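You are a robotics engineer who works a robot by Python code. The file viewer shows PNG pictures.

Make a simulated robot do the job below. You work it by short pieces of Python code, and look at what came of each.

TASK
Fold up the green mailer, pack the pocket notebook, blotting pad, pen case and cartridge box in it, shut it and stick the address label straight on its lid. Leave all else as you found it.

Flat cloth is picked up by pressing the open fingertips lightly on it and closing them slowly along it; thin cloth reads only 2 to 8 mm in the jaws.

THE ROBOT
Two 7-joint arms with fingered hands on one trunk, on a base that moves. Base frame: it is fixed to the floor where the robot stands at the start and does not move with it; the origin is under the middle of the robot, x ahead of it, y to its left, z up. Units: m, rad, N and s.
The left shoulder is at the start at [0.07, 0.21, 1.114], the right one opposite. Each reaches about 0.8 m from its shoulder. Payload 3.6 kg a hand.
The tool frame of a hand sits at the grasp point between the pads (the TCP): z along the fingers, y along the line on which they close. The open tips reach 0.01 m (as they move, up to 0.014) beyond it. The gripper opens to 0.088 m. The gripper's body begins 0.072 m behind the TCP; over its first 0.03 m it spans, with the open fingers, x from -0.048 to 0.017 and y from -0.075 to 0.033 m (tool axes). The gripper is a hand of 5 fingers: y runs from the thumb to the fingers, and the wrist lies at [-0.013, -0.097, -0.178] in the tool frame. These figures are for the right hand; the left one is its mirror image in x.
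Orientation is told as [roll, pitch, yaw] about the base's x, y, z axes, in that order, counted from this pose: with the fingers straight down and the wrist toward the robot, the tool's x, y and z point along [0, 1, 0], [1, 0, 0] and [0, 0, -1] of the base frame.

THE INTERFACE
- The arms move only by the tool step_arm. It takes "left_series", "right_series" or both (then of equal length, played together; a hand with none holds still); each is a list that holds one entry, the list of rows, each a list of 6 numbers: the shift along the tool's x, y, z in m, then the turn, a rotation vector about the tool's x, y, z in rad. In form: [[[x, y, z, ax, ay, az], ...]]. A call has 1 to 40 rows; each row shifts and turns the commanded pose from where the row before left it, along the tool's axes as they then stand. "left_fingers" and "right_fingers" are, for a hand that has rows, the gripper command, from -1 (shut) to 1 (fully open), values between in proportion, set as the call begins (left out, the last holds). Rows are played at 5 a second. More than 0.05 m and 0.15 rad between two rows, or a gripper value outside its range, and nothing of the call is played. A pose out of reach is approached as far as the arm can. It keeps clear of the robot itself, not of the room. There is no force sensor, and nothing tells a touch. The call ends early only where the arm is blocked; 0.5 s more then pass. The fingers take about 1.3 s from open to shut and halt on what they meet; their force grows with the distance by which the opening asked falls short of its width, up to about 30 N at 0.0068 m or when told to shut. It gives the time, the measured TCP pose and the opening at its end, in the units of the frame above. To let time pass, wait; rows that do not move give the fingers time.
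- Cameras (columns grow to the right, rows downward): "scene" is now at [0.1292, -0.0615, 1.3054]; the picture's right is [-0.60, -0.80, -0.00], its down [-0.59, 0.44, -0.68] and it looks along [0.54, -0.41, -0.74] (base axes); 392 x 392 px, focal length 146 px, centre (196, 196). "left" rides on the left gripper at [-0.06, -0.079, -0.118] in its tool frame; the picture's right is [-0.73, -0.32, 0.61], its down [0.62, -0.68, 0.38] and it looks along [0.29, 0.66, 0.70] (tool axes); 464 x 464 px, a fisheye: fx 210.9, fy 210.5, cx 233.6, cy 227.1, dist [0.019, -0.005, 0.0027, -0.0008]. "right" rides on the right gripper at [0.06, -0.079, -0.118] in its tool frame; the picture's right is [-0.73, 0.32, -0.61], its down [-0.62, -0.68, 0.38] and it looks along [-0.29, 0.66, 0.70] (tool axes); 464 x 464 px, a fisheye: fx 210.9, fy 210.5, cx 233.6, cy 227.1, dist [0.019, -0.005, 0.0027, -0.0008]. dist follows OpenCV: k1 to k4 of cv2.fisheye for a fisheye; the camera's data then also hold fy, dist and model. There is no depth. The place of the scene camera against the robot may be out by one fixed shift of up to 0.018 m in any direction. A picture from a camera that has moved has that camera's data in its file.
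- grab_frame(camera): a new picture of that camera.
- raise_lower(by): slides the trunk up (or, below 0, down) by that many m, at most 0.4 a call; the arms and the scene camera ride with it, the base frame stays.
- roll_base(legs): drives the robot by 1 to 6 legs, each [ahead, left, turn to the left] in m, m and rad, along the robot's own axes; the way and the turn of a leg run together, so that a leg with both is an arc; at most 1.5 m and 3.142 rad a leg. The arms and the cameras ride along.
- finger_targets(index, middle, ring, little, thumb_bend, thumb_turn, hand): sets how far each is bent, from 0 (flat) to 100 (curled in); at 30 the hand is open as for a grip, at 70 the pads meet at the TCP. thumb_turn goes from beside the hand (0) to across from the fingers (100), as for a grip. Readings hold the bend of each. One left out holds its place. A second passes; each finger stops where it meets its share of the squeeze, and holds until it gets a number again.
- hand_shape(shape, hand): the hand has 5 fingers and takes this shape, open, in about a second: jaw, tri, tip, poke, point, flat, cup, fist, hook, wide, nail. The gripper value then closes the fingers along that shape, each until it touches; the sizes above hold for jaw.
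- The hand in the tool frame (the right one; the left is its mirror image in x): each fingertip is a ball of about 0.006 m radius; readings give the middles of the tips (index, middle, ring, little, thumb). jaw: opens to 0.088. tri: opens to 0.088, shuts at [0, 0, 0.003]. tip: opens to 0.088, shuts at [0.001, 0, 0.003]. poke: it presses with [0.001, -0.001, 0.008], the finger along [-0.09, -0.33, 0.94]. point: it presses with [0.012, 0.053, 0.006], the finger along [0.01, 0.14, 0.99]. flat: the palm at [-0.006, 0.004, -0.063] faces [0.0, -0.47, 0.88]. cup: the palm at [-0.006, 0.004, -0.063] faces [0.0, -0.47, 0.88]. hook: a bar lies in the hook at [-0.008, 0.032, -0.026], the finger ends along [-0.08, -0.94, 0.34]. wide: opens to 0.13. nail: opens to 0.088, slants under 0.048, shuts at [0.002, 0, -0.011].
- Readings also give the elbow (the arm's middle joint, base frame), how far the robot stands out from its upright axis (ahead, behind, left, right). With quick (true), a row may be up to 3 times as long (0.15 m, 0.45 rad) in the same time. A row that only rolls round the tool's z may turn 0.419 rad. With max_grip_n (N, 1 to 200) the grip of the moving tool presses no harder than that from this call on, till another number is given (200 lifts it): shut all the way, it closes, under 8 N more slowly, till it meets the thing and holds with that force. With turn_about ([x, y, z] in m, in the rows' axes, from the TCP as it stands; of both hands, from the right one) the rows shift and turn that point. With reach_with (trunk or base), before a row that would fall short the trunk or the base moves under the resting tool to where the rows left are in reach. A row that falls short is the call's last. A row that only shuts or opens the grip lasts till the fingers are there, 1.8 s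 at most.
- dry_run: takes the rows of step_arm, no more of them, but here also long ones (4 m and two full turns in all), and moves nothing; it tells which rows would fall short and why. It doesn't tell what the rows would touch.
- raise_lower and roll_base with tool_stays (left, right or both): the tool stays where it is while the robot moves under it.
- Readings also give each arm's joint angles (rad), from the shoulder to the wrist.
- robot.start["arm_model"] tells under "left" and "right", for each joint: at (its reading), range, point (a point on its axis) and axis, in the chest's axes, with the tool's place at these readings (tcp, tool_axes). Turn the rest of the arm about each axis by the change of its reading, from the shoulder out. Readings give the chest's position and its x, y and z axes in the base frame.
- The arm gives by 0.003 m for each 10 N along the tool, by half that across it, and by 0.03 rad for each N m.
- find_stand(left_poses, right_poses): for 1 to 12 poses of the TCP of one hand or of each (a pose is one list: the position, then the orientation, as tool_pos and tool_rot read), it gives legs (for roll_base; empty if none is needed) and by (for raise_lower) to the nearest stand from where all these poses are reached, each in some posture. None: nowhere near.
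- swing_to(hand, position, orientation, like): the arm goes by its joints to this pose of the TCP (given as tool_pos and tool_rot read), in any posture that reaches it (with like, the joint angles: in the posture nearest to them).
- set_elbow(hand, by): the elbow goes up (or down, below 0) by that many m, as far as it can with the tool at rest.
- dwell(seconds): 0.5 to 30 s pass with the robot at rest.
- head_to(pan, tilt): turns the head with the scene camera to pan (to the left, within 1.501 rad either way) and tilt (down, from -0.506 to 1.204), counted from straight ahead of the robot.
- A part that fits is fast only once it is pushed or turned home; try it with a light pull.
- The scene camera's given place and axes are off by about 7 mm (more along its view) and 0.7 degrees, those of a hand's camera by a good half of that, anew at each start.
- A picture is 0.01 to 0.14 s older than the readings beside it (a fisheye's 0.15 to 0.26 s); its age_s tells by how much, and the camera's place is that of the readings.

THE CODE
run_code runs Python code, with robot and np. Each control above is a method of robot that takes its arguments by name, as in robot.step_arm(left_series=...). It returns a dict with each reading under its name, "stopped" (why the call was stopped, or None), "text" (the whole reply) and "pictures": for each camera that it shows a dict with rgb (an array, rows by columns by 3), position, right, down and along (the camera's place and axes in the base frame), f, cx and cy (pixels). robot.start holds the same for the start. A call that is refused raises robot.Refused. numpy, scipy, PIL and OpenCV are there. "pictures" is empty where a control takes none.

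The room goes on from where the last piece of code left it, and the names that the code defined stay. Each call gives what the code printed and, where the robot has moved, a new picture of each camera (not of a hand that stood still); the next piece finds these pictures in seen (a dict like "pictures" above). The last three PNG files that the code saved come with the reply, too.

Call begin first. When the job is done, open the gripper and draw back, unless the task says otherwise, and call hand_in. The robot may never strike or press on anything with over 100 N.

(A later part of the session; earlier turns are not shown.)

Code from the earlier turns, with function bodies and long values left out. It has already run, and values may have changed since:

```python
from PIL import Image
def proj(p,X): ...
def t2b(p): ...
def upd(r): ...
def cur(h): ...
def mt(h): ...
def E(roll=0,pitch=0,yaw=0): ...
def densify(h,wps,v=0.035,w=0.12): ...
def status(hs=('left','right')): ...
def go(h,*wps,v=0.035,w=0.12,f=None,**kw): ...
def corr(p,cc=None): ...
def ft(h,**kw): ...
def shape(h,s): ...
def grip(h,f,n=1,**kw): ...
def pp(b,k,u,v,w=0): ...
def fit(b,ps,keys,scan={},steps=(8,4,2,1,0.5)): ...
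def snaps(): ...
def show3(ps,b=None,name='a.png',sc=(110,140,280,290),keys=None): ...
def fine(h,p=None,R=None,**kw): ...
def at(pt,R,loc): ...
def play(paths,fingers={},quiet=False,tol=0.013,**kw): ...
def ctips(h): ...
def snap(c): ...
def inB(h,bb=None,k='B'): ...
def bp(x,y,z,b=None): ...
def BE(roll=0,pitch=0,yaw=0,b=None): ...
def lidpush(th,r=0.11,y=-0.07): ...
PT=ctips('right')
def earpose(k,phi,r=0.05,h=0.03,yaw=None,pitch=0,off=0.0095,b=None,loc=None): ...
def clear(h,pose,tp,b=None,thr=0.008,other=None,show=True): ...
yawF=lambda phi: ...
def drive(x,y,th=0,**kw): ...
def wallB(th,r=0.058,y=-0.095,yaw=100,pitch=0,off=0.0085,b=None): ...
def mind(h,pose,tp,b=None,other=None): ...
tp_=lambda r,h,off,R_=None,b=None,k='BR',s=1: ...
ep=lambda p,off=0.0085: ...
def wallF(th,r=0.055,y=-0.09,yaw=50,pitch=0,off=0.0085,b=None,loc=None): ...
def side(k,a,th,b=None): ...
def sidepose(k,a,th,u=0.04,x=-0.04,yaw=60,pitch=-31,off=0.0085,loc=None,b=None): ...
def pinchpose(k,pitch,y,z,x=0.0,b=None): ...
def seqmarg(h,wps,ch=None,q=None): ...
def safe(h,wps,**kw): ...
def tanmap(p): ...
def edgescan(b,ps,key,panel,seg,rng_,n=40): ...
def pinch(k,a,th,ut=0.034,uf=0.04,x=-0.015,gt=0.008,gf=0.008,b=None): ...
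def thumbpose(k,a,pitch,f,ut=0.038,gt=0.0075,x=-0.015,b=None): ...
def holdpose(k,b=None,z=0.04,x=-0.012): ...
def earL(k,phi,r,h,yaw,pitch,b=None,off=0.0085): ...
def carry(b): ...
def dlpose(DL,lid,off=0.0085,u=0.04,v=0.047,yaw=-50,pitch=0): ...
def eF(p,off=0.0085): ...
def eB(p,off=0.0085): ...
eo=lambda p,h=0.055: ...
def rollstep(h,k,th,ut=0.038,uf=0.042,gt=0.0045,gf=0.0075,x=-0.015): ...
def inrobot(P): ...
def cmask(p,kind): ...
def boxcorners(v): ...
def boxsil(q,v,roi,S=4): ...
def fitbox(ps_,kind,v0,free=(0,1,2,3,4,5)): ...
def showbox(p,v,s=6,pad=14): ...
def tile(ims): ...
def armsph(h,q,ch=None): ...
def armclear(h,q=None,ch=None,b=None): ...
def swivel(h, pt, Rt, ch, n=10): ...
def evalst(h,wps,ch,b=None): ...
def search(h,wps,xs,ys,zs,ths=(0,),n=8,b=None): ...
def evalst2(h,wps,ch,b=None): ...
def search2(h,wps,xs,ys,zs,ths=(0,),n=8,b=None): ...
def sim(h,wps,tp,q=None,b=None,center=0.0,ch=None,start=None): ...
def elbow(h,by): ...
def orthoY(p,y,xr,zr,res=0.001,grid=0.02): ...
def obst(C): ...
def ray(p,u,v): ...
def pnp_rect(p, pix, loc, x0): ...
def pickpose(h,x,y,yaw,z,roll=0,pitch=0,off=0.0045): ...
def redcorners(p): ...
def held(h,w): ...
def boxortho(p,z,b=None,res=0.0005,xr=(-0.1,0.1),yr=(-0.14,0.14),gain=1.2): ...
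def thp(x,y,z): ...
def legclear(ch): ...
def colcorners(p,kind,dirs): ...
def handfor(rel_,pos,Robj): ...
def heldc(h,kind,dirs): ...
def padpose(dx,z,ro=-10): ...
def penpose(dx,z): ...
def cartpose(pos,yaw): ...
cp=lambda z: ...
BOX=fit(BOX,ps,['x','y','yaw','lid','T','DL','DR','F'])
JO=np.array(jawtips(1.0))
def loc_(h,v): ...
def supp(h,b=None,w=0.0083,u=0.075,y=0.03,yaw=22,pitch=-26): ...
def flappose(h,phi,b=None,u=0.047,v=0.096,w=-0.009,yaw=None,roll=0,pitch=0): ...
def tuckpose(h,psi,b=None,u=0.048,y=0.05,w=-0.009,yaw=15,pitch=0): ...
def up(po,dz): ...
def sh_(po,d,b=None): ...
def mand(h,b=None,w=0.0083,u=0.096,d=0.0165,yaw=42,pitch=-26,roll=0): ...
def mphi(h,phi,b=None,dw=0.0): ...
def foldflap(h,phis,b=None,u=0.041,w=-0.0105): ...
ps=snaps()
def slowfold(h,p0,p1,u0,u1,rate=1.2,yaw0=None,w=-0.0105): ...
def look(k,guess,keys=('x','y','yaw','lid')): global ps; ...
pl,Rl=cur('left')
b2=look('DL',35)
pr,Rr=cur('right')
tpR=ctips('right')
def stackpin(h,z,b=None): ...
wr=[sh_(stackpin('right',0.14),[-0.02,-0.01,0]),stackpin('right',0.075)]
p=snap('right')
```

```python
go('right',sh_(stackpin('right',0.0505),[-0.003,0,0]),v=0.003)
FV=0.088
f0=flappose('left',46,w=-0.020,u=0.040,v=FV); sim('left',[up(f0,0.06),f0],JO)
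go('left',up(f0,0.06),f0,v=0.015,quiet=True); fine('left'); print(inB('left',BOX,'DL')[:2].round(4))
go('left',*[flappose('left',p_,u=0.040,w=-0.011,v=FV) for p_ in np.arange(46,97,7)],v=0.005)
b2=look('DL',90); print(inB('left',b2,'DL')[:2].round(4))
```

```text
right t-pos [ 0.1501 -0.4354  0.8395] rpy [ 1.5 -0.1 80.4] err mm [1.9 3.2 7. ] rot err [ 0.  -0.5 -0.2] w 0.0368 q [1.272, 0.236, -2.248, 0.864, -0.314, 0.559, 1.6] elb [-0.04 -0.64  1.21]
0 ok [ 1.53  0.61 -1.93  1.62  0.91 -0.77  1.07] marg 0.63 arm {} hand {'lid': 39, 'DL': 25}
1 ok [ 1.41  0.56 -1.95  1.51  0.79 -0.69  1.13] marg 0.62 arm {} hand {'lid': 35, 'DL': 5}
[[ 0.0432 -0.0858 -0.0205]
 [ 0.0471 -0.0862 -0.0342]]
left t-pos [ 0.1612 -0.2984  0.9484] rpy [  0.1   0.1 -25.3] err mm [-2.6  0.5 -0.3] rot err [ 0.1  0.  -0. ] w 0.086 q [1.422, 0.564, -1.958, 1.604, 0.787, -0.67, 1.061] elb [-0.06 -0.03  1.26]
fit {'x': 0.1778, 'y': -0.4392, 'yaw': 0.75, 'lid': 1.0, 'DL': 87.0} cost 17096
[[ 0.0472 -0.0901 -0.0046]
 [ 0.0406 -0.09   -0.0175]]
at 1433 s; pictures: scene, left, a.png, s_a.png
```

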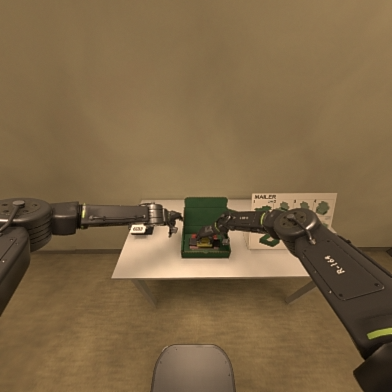

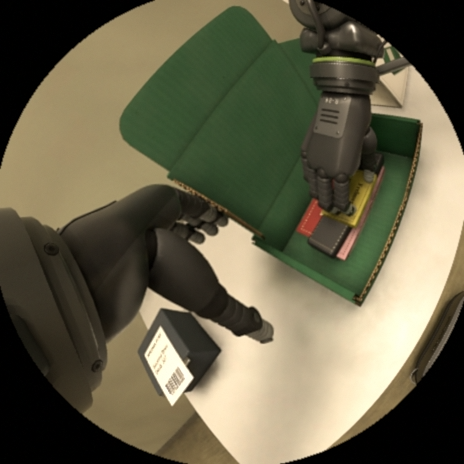

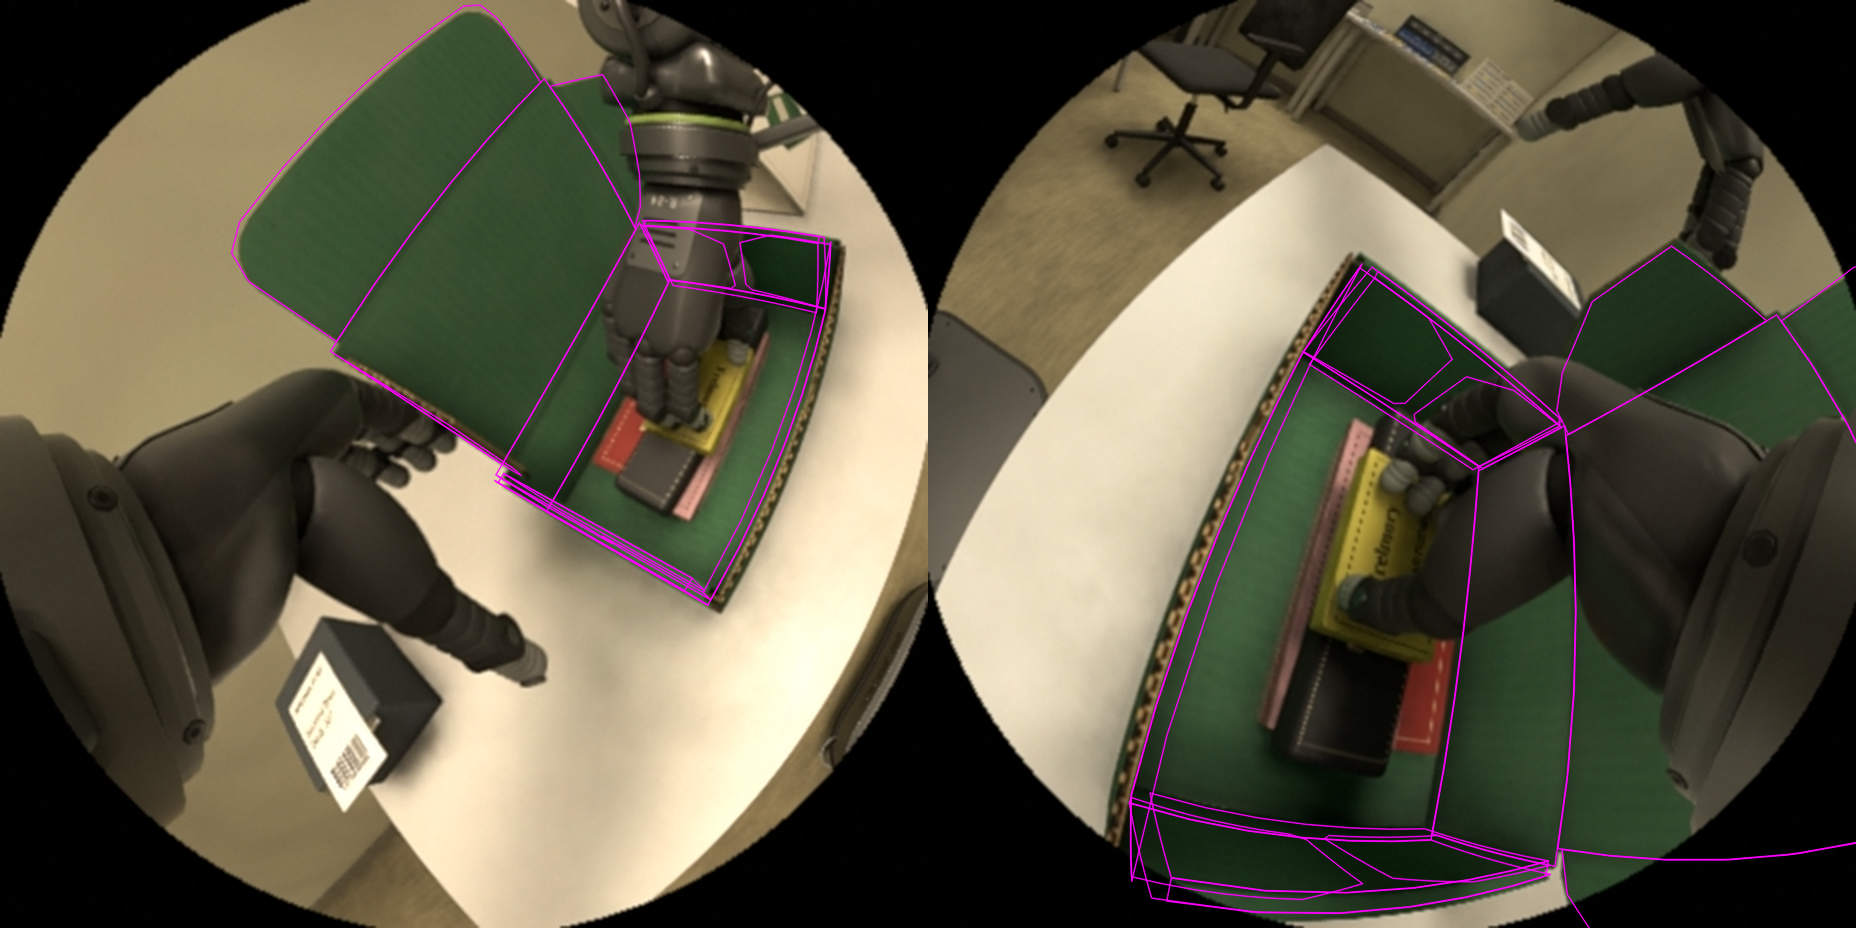

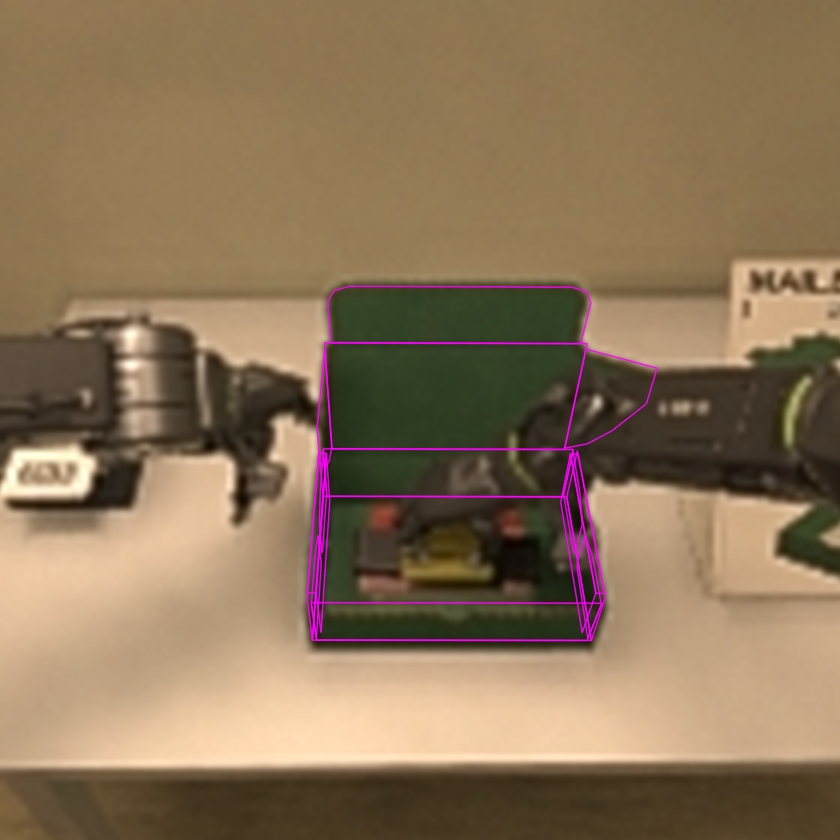

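```python
go('left',*[flappose('left',p_,u=0.038,w=-0.0095,v=FV) for p_ in np.arange(102,127,6)],v=0.004)
ps=snaps(); b2=fit({**BOX,'DL':115,'x':0.169},ps[:2],['lid','DL']); show3(ps,b2,sc=(130,150,270,290)); print(inB('left',b2,'DL')[:3].round(4))
```

```text
left t-pos [ 0.1692 -0.3162  0.9478] rpy [  0.2   0.1 -29.1] err mm [-1.3  1.7 -0.5] rot err [ 0.2 -0.1  0.3] w 0.0848 q [1.428, 0.506, -1.967, 1.545, 0.85, -0.628, 0.972] elb [-0.06 -0.05  1.26]
fit {'lid': -7.0, 'DL': 113.0} cost 8691
[[ 0.0485 -0.0823 -0.0106]
 [ 0.0336 -0.0849 -0.015 ]
 [ 0.0234 -0.0886 -0.0227]]
at 1436 s; pictures: scene, left, a.png, s_a.png
```

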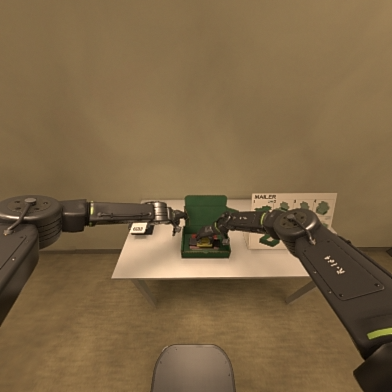

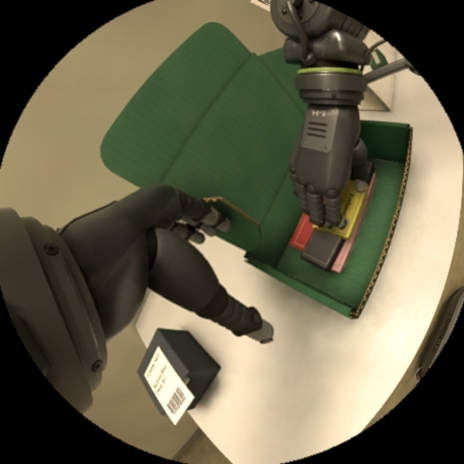

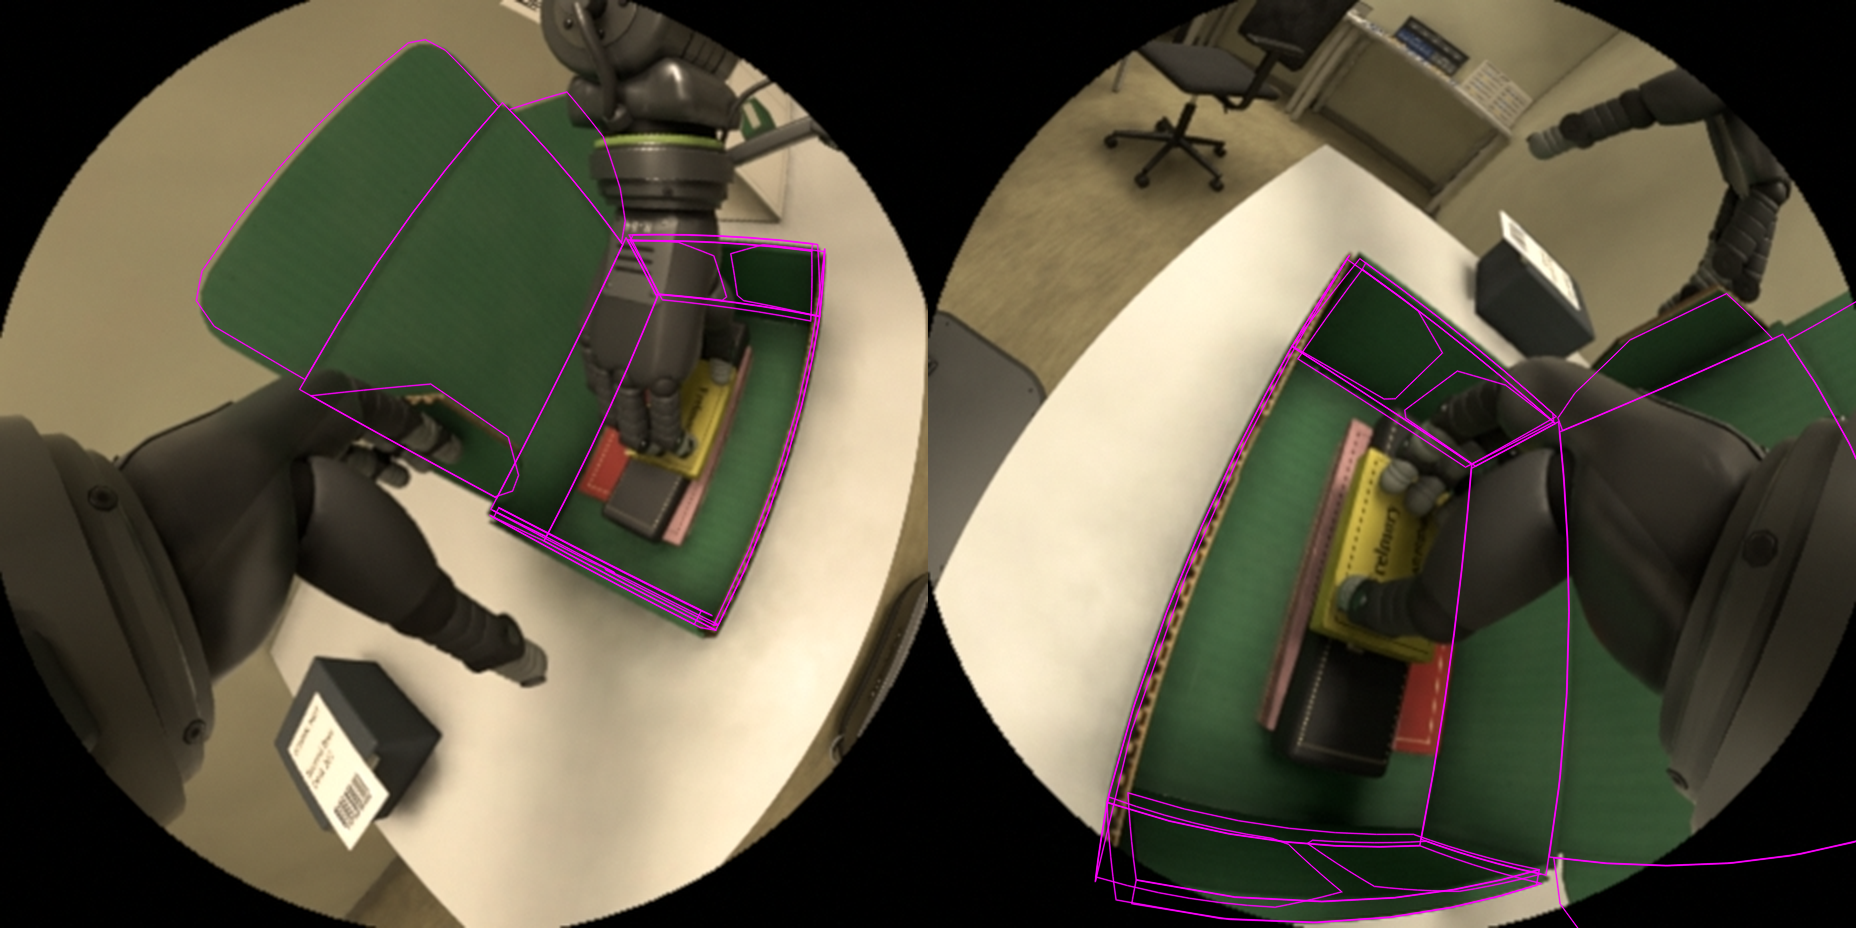

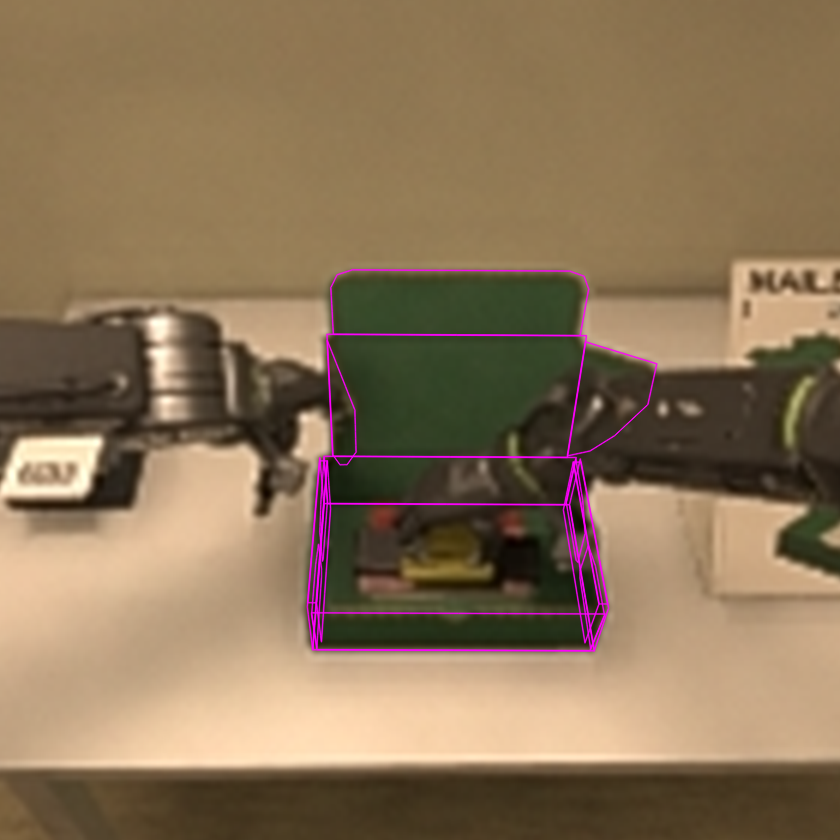

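```python
pl,Rl=cur('left'); go('left',sh_((pl,Rl),[0.003,-0.0035,0]),v=0.002,quiet=True); upd(robot.dwell(seconds=10))
ps=snaps(); b2=fit({**BOX,'DL':118,'x':0.169},ps[:2],['lid','DL'])
pl,Rl=cur('left'); go('left',sh_((pl,Rl),[-0.006,0.02,0]),sh_((pl,Rl),[-0.004,0.05,0]),v=0.005,quiet=True); go('left',sh_((pl,Rl),[-0.06,0.06,0.05]),v=0.02,quiet=True)
BOX['x']=0.169
ps=snaps(); b2=fit({**BOX,'DL':95},ps[:2],['lid','DL']); show3(ps,b2,sc=(130,150,270,290))
```

```text
fit {'lid': -10.5, 'DL': 120.5} cost 8019
fit {'lid': -4.5, 'DL': 122.5} cost 5169
at 1451 s; pictures: scene, left, a.png, s_a.png
```

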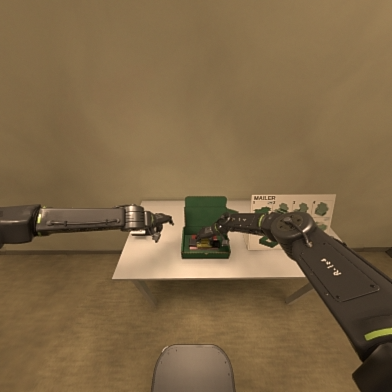

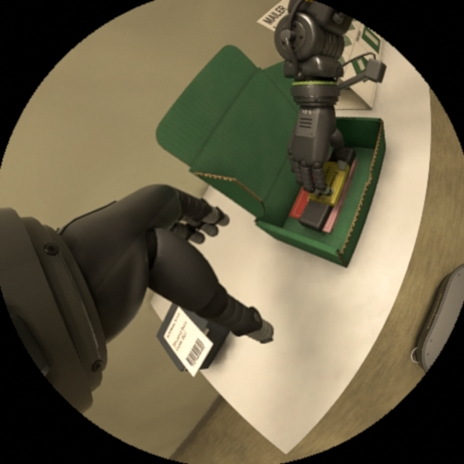

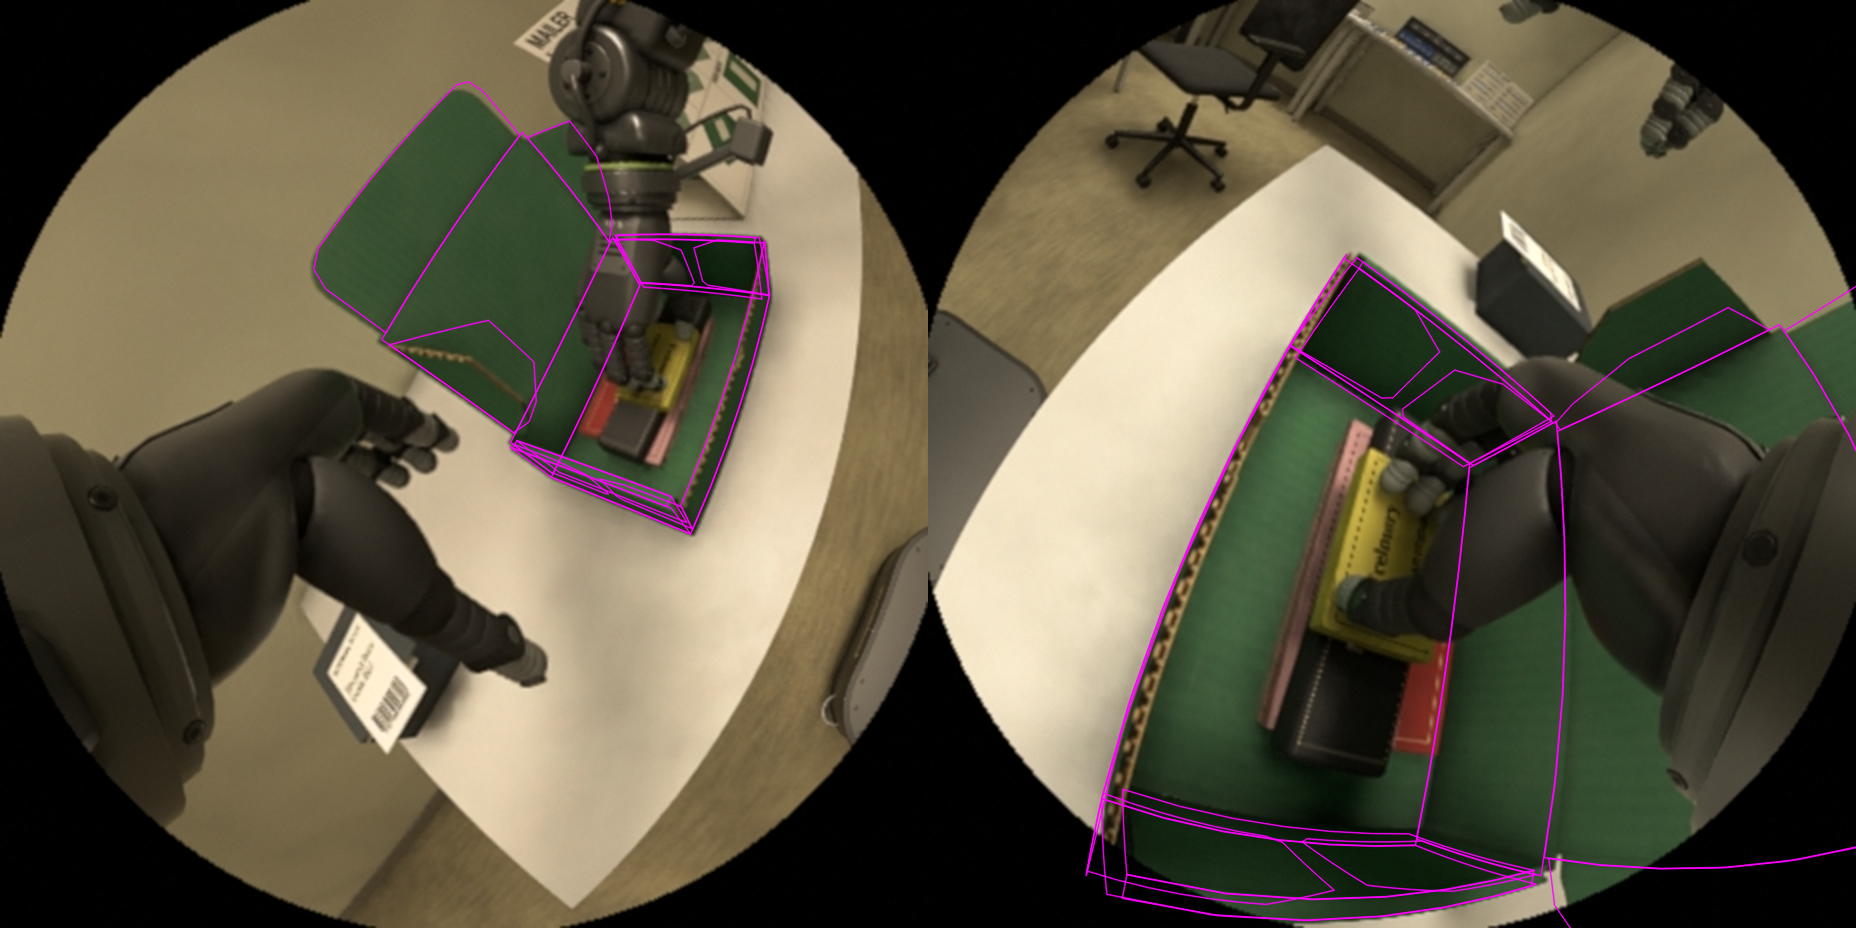

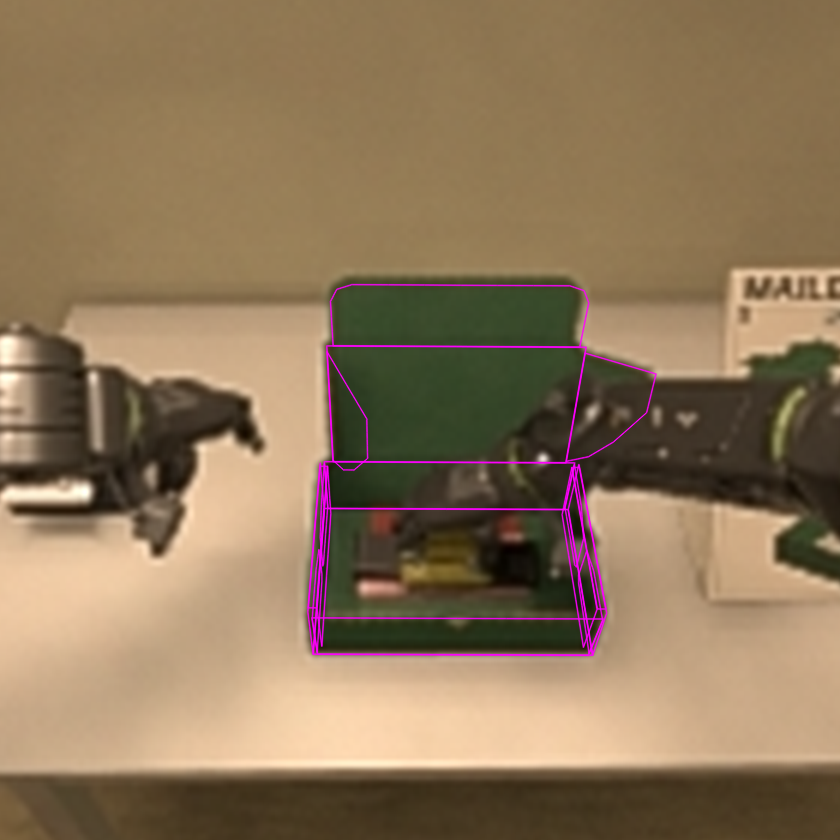

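```python
def angfrom(b,k,uv,obs,rng_=(40,130)):
    out=[]
    for p,px in obs:
        a=np.arange(*rng_,0.5); d=[np.linalg.norm(proj(corr(p),t2b(pp({**b,k:x},k,*uv)[None]))[0]-np.array(px)) for x in a]; out.append((float(a[np.argmin(d)]),round(float(min(d)),1)))
    return out
BOX.update(lid=-4.5)
print(angfrom(BOX,'DL',(0.064,-0.11),[(ps[1],(234.7,179)),(ps[2],(387,129))]))
pr,Rr=cur('right'); go('right',up((pr,Rr),0.012),v=0.004,quiet=True); go('right',sh_((pr,Rr),[-0.015,0,0.09]),v=0.015); print(inB('right',BOX,'base').round(3))
VR=(np.array([0.05,-0.60,0.99]),E(0,-5,45))
sim('right',[VR],tpR)
```

```text
[(95.0, 3.1), (100.5, 2.5)]
right t-pos [ 0.1346 -0.4393  0.9227] rpy [ 1.7 -0.2 80.4] err mm [ 1.3 -0.5  0.2] rot err [ 0.2 -0.4 -0.2] w 0.0365 q [1.56, 0.361, -2.36, 1.292, -0.337, 0.424, 1.761] elb [-0.03 -0.68  1.3 ]
[[-0.035  0.027  0.138]
 [-0.021  0.024  0.137]
 [-0.008  0.022  0.139]
 [ 0.006  0.021  0.15 ]
 [-0.039 -0.022  0.139]]
0 FAIL [ 1.88  1.12 -2.54  1.96 -1.51  0.14  2.97] marg 0.03 arm {'box': 90} hand {}
at 1454 s; pictures: scene, right
```

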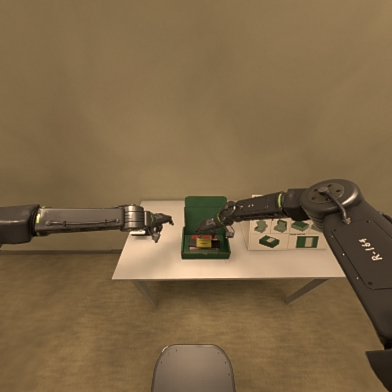

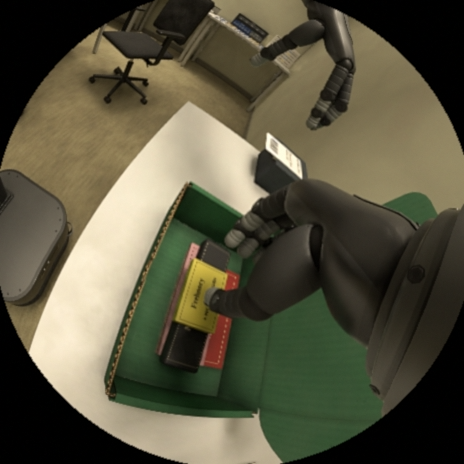

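```python
BOX.update(DL=97)
w1=([0.085,-0.45,0.95],E(0,-18,35)); w2=([0.08,-0.56,0.95],E(0,-10,30))
q_=sim('right',[w1,w2],tpR)
go('right',w1,v=0.015,w=0.1); elbow('right',-0.08)
go('right',w2,v=0.02); grip('right',-0.9,n=4); tpR=ctips('right')
def pushR(dy,z=0.03,x=0.004): return at(bp(x,-0.1212-0.012+dy,z,BOX),BE(0,-18,75,BOX),tpR[1])
wr=[up(pushR(-0.02),0.07),pushR(-0.015),pushR(0),]
sim('right',wr,tpR); clear('right',pushR(0),tpR,BOX,thr=0.015)
```

```text
0 ok [ 1.51  0.66 -2.32  1.97 -0.25 -0.7   1.95] marg 0.17 arm {'box': 90} hand {}
1 ok [ 1.68  0.88 -2.49  2.   -0.15 -0.51  1.89] marg 0.07 arm {} hand {}
right t-pos [ 0.085  -0.4473  0.9491] rpy [  0.1 -18.3  35. ] err mm [ 0.   2.7 -0.9] rot err [ 0.3 -0.2  0. ] w 0.0365 q [1.41, 0.723, -2.169, 1.988, -0.171, -0.693, 1.77] elb [-0.09 -0.78  1.26]
right t-pos [ 0.0849 -0.4471  0.9489] rpy [  0.1 -18.3  35.1] err mm [-0.1  2.9 -1.1] rot err [ 0.3 -0.2  0.1] w 0.0365 q [0.965, 0.831, -1.614, 1.988, 0.059, -0.672, 1.208] elb [-0.14 -0.8   1.18]
{'card': 257, 'box': 177, 'wall': 497, 'table': 237, 'disp': 442}
right t-pos [ 0.0823 -0.5568  0.9483] rpy [  0.2 -10.4  30.1] err mm [ 2.3  3.2 -1.7] rot err [ 0.3 -0.2  0.2] w 0.0365 q [1.068, 1.08, -1.681, 2.016, 0.333, -0.569, 1.049] elb [-0.18 -0.85  1.23]
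0 ok [ 1.37  0.55 -2.53  0.86  0.52  0.93  0.87] marg 0.03 arm {'card': 61} hand {'R': 31, 'Rs': 31, 'Ri': 37}
1 FAIL [ 0.96  0.29 -2.49  0.11  0.57  1.21  0.97] marg 0.05 arm {'card': 31, 'box': 93} hand {'table': 20, 'card': 15, 'base': 30, 'FR': 13, 'BR': 8, 'R': 3, 'Rs': 5, 'Ri': 10, 'DR': 38}
2 FAIL [ 0.99  0.29 -2.49  0.19  0.57  1.15  0.96] marg 0.08 arm {'card': 27, 'box': 83} hand {'table': 20, 'card': 20, 'base': 23, 'FR': -2, 'BR': -6, 'R': -9, 'Rs': -5, 'Ri': -5, 'DR': 36}
FR: index -2, index_tip 5, middle 6, middle_tip 12 | BR: middle -6, ring -2, index 7, middle_tip 9 | R: middle -9, ring -7, index -6, index_tip 1 | Rs: middle -5, ring -5, index -3, little 10 | Ri: middle -5, ring 0, index 1, index_tip 8
at 1462 s; pictures: scene, right
```

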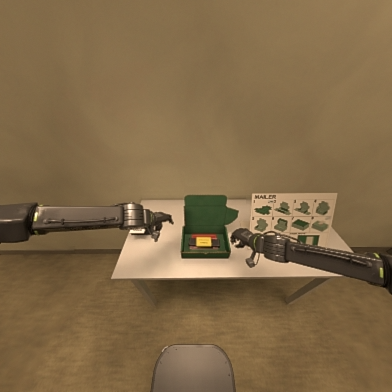

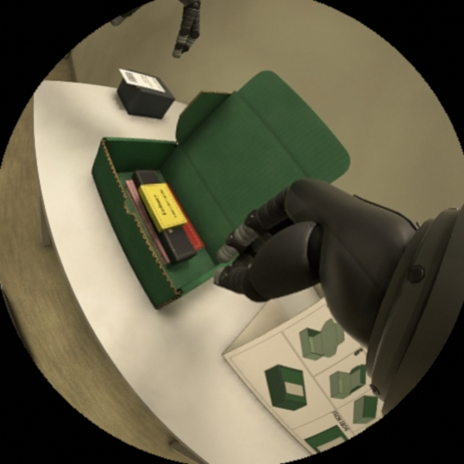

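```python
grip('right',0.7,n=5); tpR=ctips('right')
def pushR(dy,z=0.055,x=0.003): return (bp(x,-0.1212-0.0095+dy,z,BOX),BE(0,0,-3.5,BOX))
wr=[sh_(pushR(-0.02),[-0.02,0,0.07]),pushR(-0.012),pushR(-0.002)]
sim('right',wr,tpR); clear('right',pushR(0),tpR,BOX,thr=0.012)
go('right',*wr[:2],v=0.015,quiet=True); fine('right'); go('right',pushR(0.062),v=0.006,quiet=True); go('right',pushR(0.048),up(pushR(0.04),0.06),sh_(pushR(0.0),[-0.08,0,0.12]),v=0.015)
BOX['y']+=0.06
ps=snaps(); b2=fit(BOX,ps,['x','y','yaw','lid','DR']); show3(ps,b2,sc=(130,150,270,290))
```

```text
0 ok [ 1.06  0.83 -1.6   1.67  0.5  -0.93  1.31] marg 0.48 arm {} hand {'card': 39, 'DR': 37}
1 ok [ 0.97  0.67 -1.62  1.37  0.42 -0.77  1.34] marg 0.52 arm {'box': 79} hand {'card': 35, 'F': 30, 'B': 25, 'FR': 8, 'BR': 14, 'R': 5, 'Rs': 5, 'Ri': 12, 'lid': 32, 'DR': 15}
2 ok [ 0.96  0.65 -1.61  1.37  0.42 -0.79  1.35] marg 0.62 arm {'box': 77} hand {'F': 26, 'B': 19, 'FR': -2, 'BR': 4, 'R': -5, 'Rs': -5, 'Ri': 2, 'lid': 25, 'DR': 11}
FR: thumb -4, thumb_tip 4 | BR: index 2, index_tip 4 | R: thumb -7, index -1, thumb_tip 0, index_tip 0 | Rs: thumb -7, index -1 | Ri: thumb 0, index 5, thumb_tip 7, index_tip 7 | DR: middle 11
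right t-pos [ 0.0929 -0.5704  0.9581] rpy [ 0.3 -0.3 -2.9] err mm [-0.5  1.5  1.1] rot err [ 0.3 -0.3  0. ] w 0.076 q [1.052, 0.942, -1.553, 2.023, 0.454, -1.162, 1.405] elb [-0.15 -0.82  1.21]
fit {'x': 0.1705, 'y': -0.3777, 'yaw': 0.45, 'lid': -3.5, 'DR': -2.0} cost 14894
at 1474 s; pictures: scene, right, a.png, s_a.png
```

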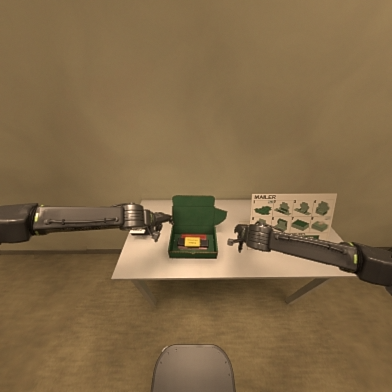

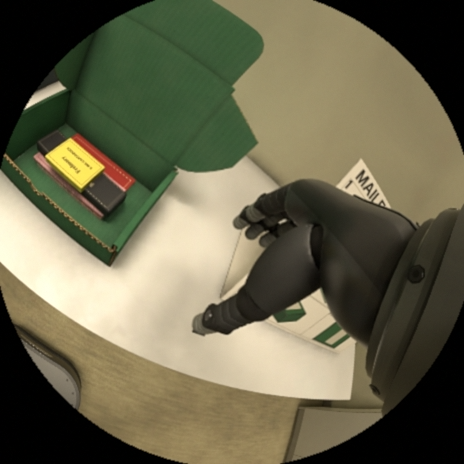

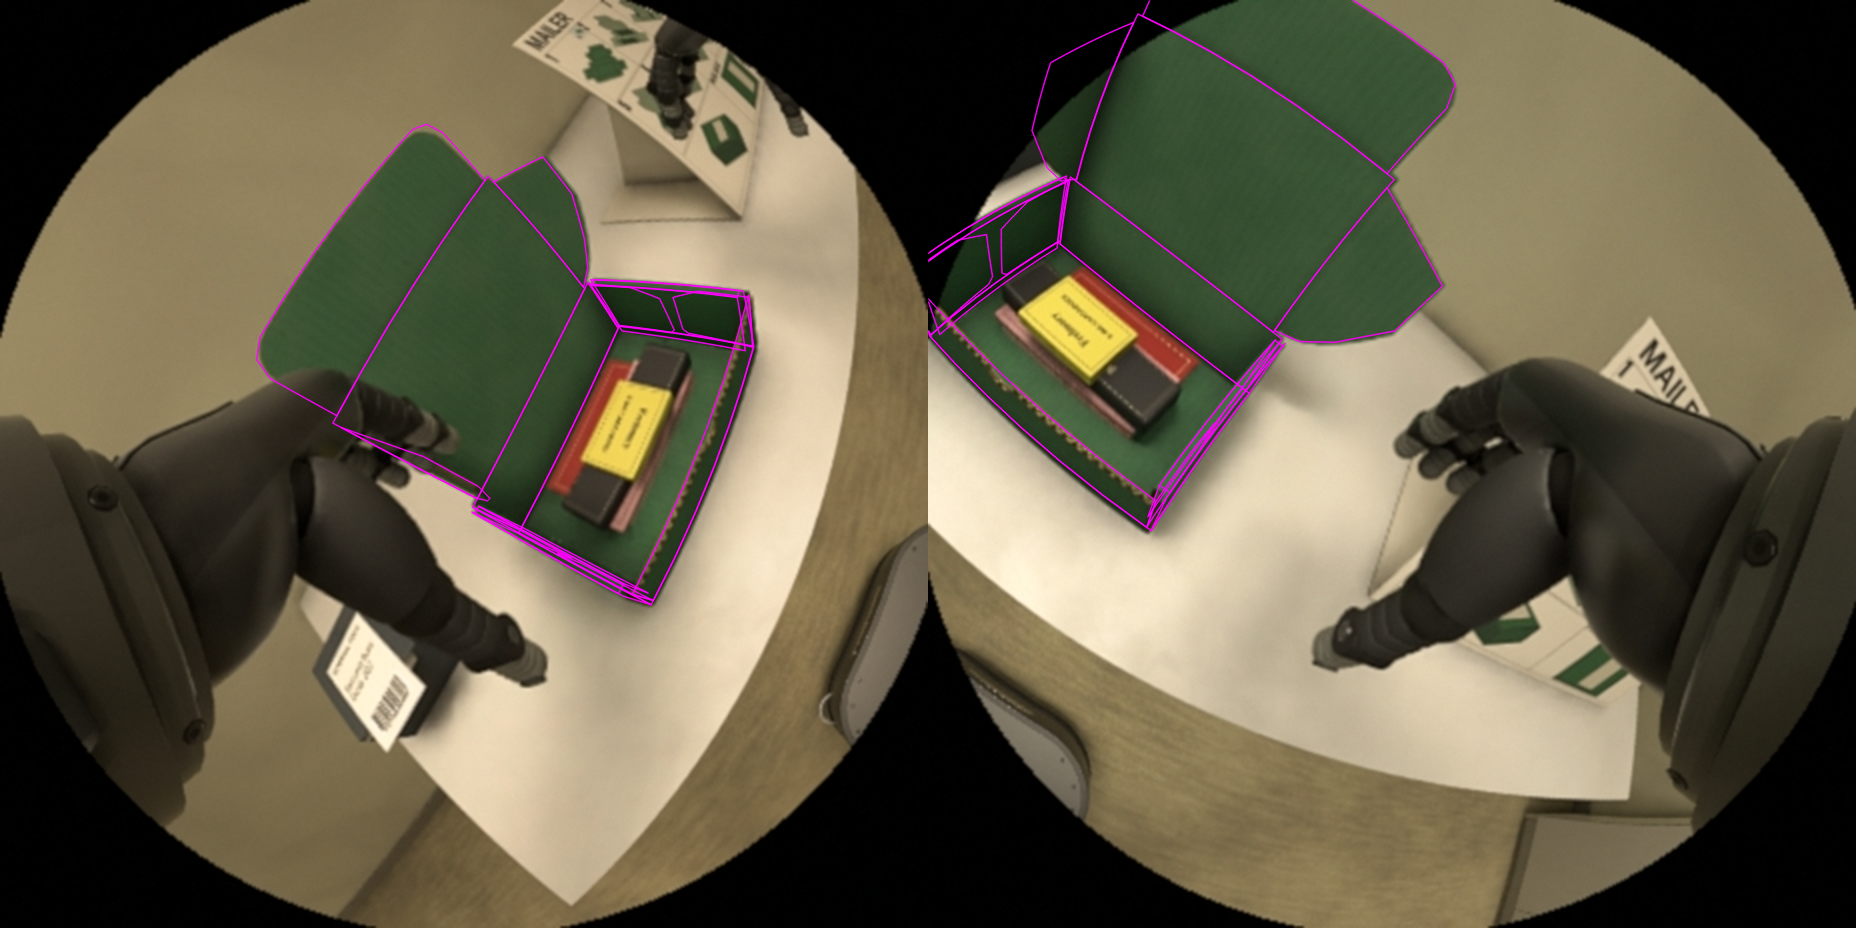

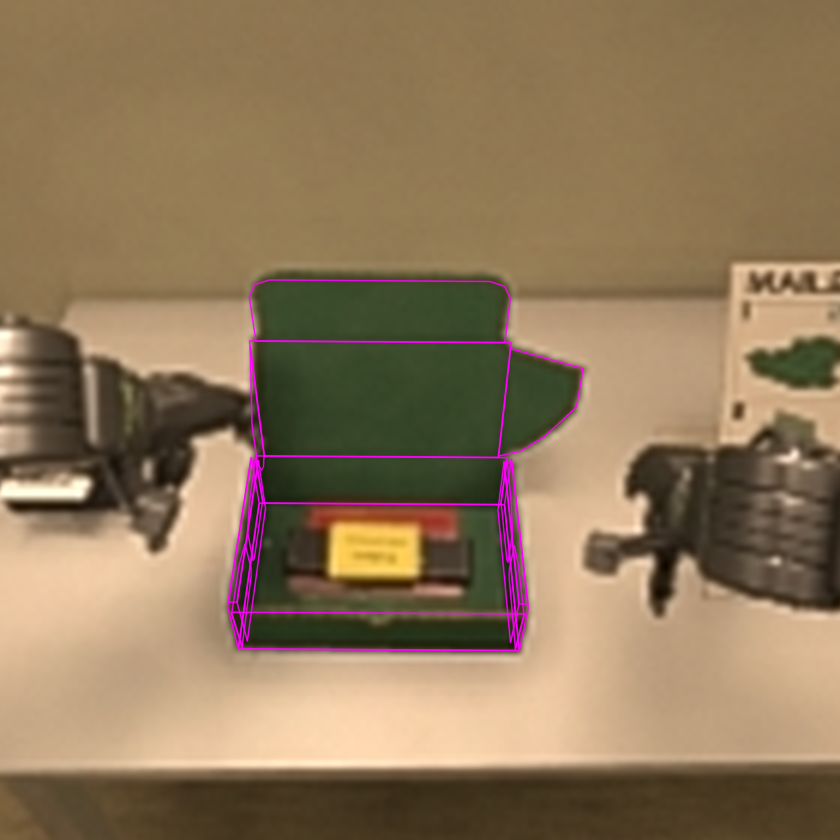

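```python
BOX.update(b2)
pl,Rl=cur('left'); go('left',([0.04,-0.29,0.99],E(0,-15,-35)),v=0.02,quiet=True)
shape('left','point'); ft('left',index=0); grip('right',1,n=2)
m0=mphi('left',10)
wl=[sh_(m0,[-0.07,0.05,0.02]),sh_(m0,[-0.012,0.004,0])]
f0=flappose('right',-2,w=-0.022,u=0.041)
wr=[sh_(f0,[-0.05,-0.02,0.07]),up(f0,0.055),f0]
sim('left',wl,PT); sim('right',wr,JO)
play({'left':densify('left',wl,0.02,0.1),'right':densify('right',wr,0.02,0.1)},quiet=True); fine('left'); fine('right')
go('left',m0,v=0.004,quiet=True); print(inB('left',BOX,'lid')[0],inB('right',BOX,'DR')[:2].round(4))
go('right',flappose('right',0,u=0.041,w=-0.013),v=0.005,quiet=True)
foldflap('right',np.arange(6,61,6),w=-0.012)
b2=look('DR',58); print(inB('left',b2,'lid')[0],inB('right',b2,'DR')[:2].round(4))
```

```text
0 ok [ 0.97  0.56 -1.66  1.61 -0.21 -0.42  1.41] marg 0.36 arm {} hand {}
1 ok [ 0.99  0.31 -1.65  1.21 -0.19 -0.27  1.42] marg 0.71 arm {'box': 62} hand {'lid': 12, 'T': 39, 'DR': 13}
0 ok [ 1.26  0.85 -1.52  1.75  0.83 -0.98  0.93] marg 0.29 arm {} hand {}
1 ok [ 1.27  0.68 -1.52  1.48  0.87 -0.92  0.84] marg 0.45 arm {} hand {'lid': 37, 'T': 36, 'DR': 27}
2 ok [ 1.18  0.63 -1.55  1.38  0.8  -0.81  0.86] marg 0.53 arm {'box': 86} hand {'lid': 30, 'T': 34, 'DR': 7}
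[ 0.0953 -0.1038  0.0088] [[ 0.0426  0.0967 -0.0239]
 [ 0.0577  0.0952 -0.0264]]
right t-pos [ 0.1797 -0.5389  0.9533] rpy [ 0.1 -0.3 20.5] err mm [ 1.4 -0.8 -2.2] rot err [ 0.2 -0.2  0.1] w 0.0854 q [1.178, 0.77, -1.595, 1.611, 0.799, -0.766, 0.796] elb [-0.1  -0.79  1.22]
left t-pos [ 0.2042 -0.4265  0.897 ] rpy [  0.2 -26.2 -41.6] err mm [ 0.7  3.6 -2.3] rot err [-0.  -0.2  0. ] w 0.0442 q [0.977, 0.302, -1.62, 1.162, -0.171, -0.222, 1.377] elb [-0.08 -0.1   1.15]
fit {'x': 0.1816, 'y': -0.3621, 'yaw': -3.15, 'lid': -3.5, 'DR': 50.5} cost 23588
[ 0.0995 -0.1033  0.0068] [[ 0.0586  0.0908 -0.0135]
 [ 0.0549  0.093  -0.0302]]
at 1490 s; pictures: scene, right, left, a.png, s_a.png
```

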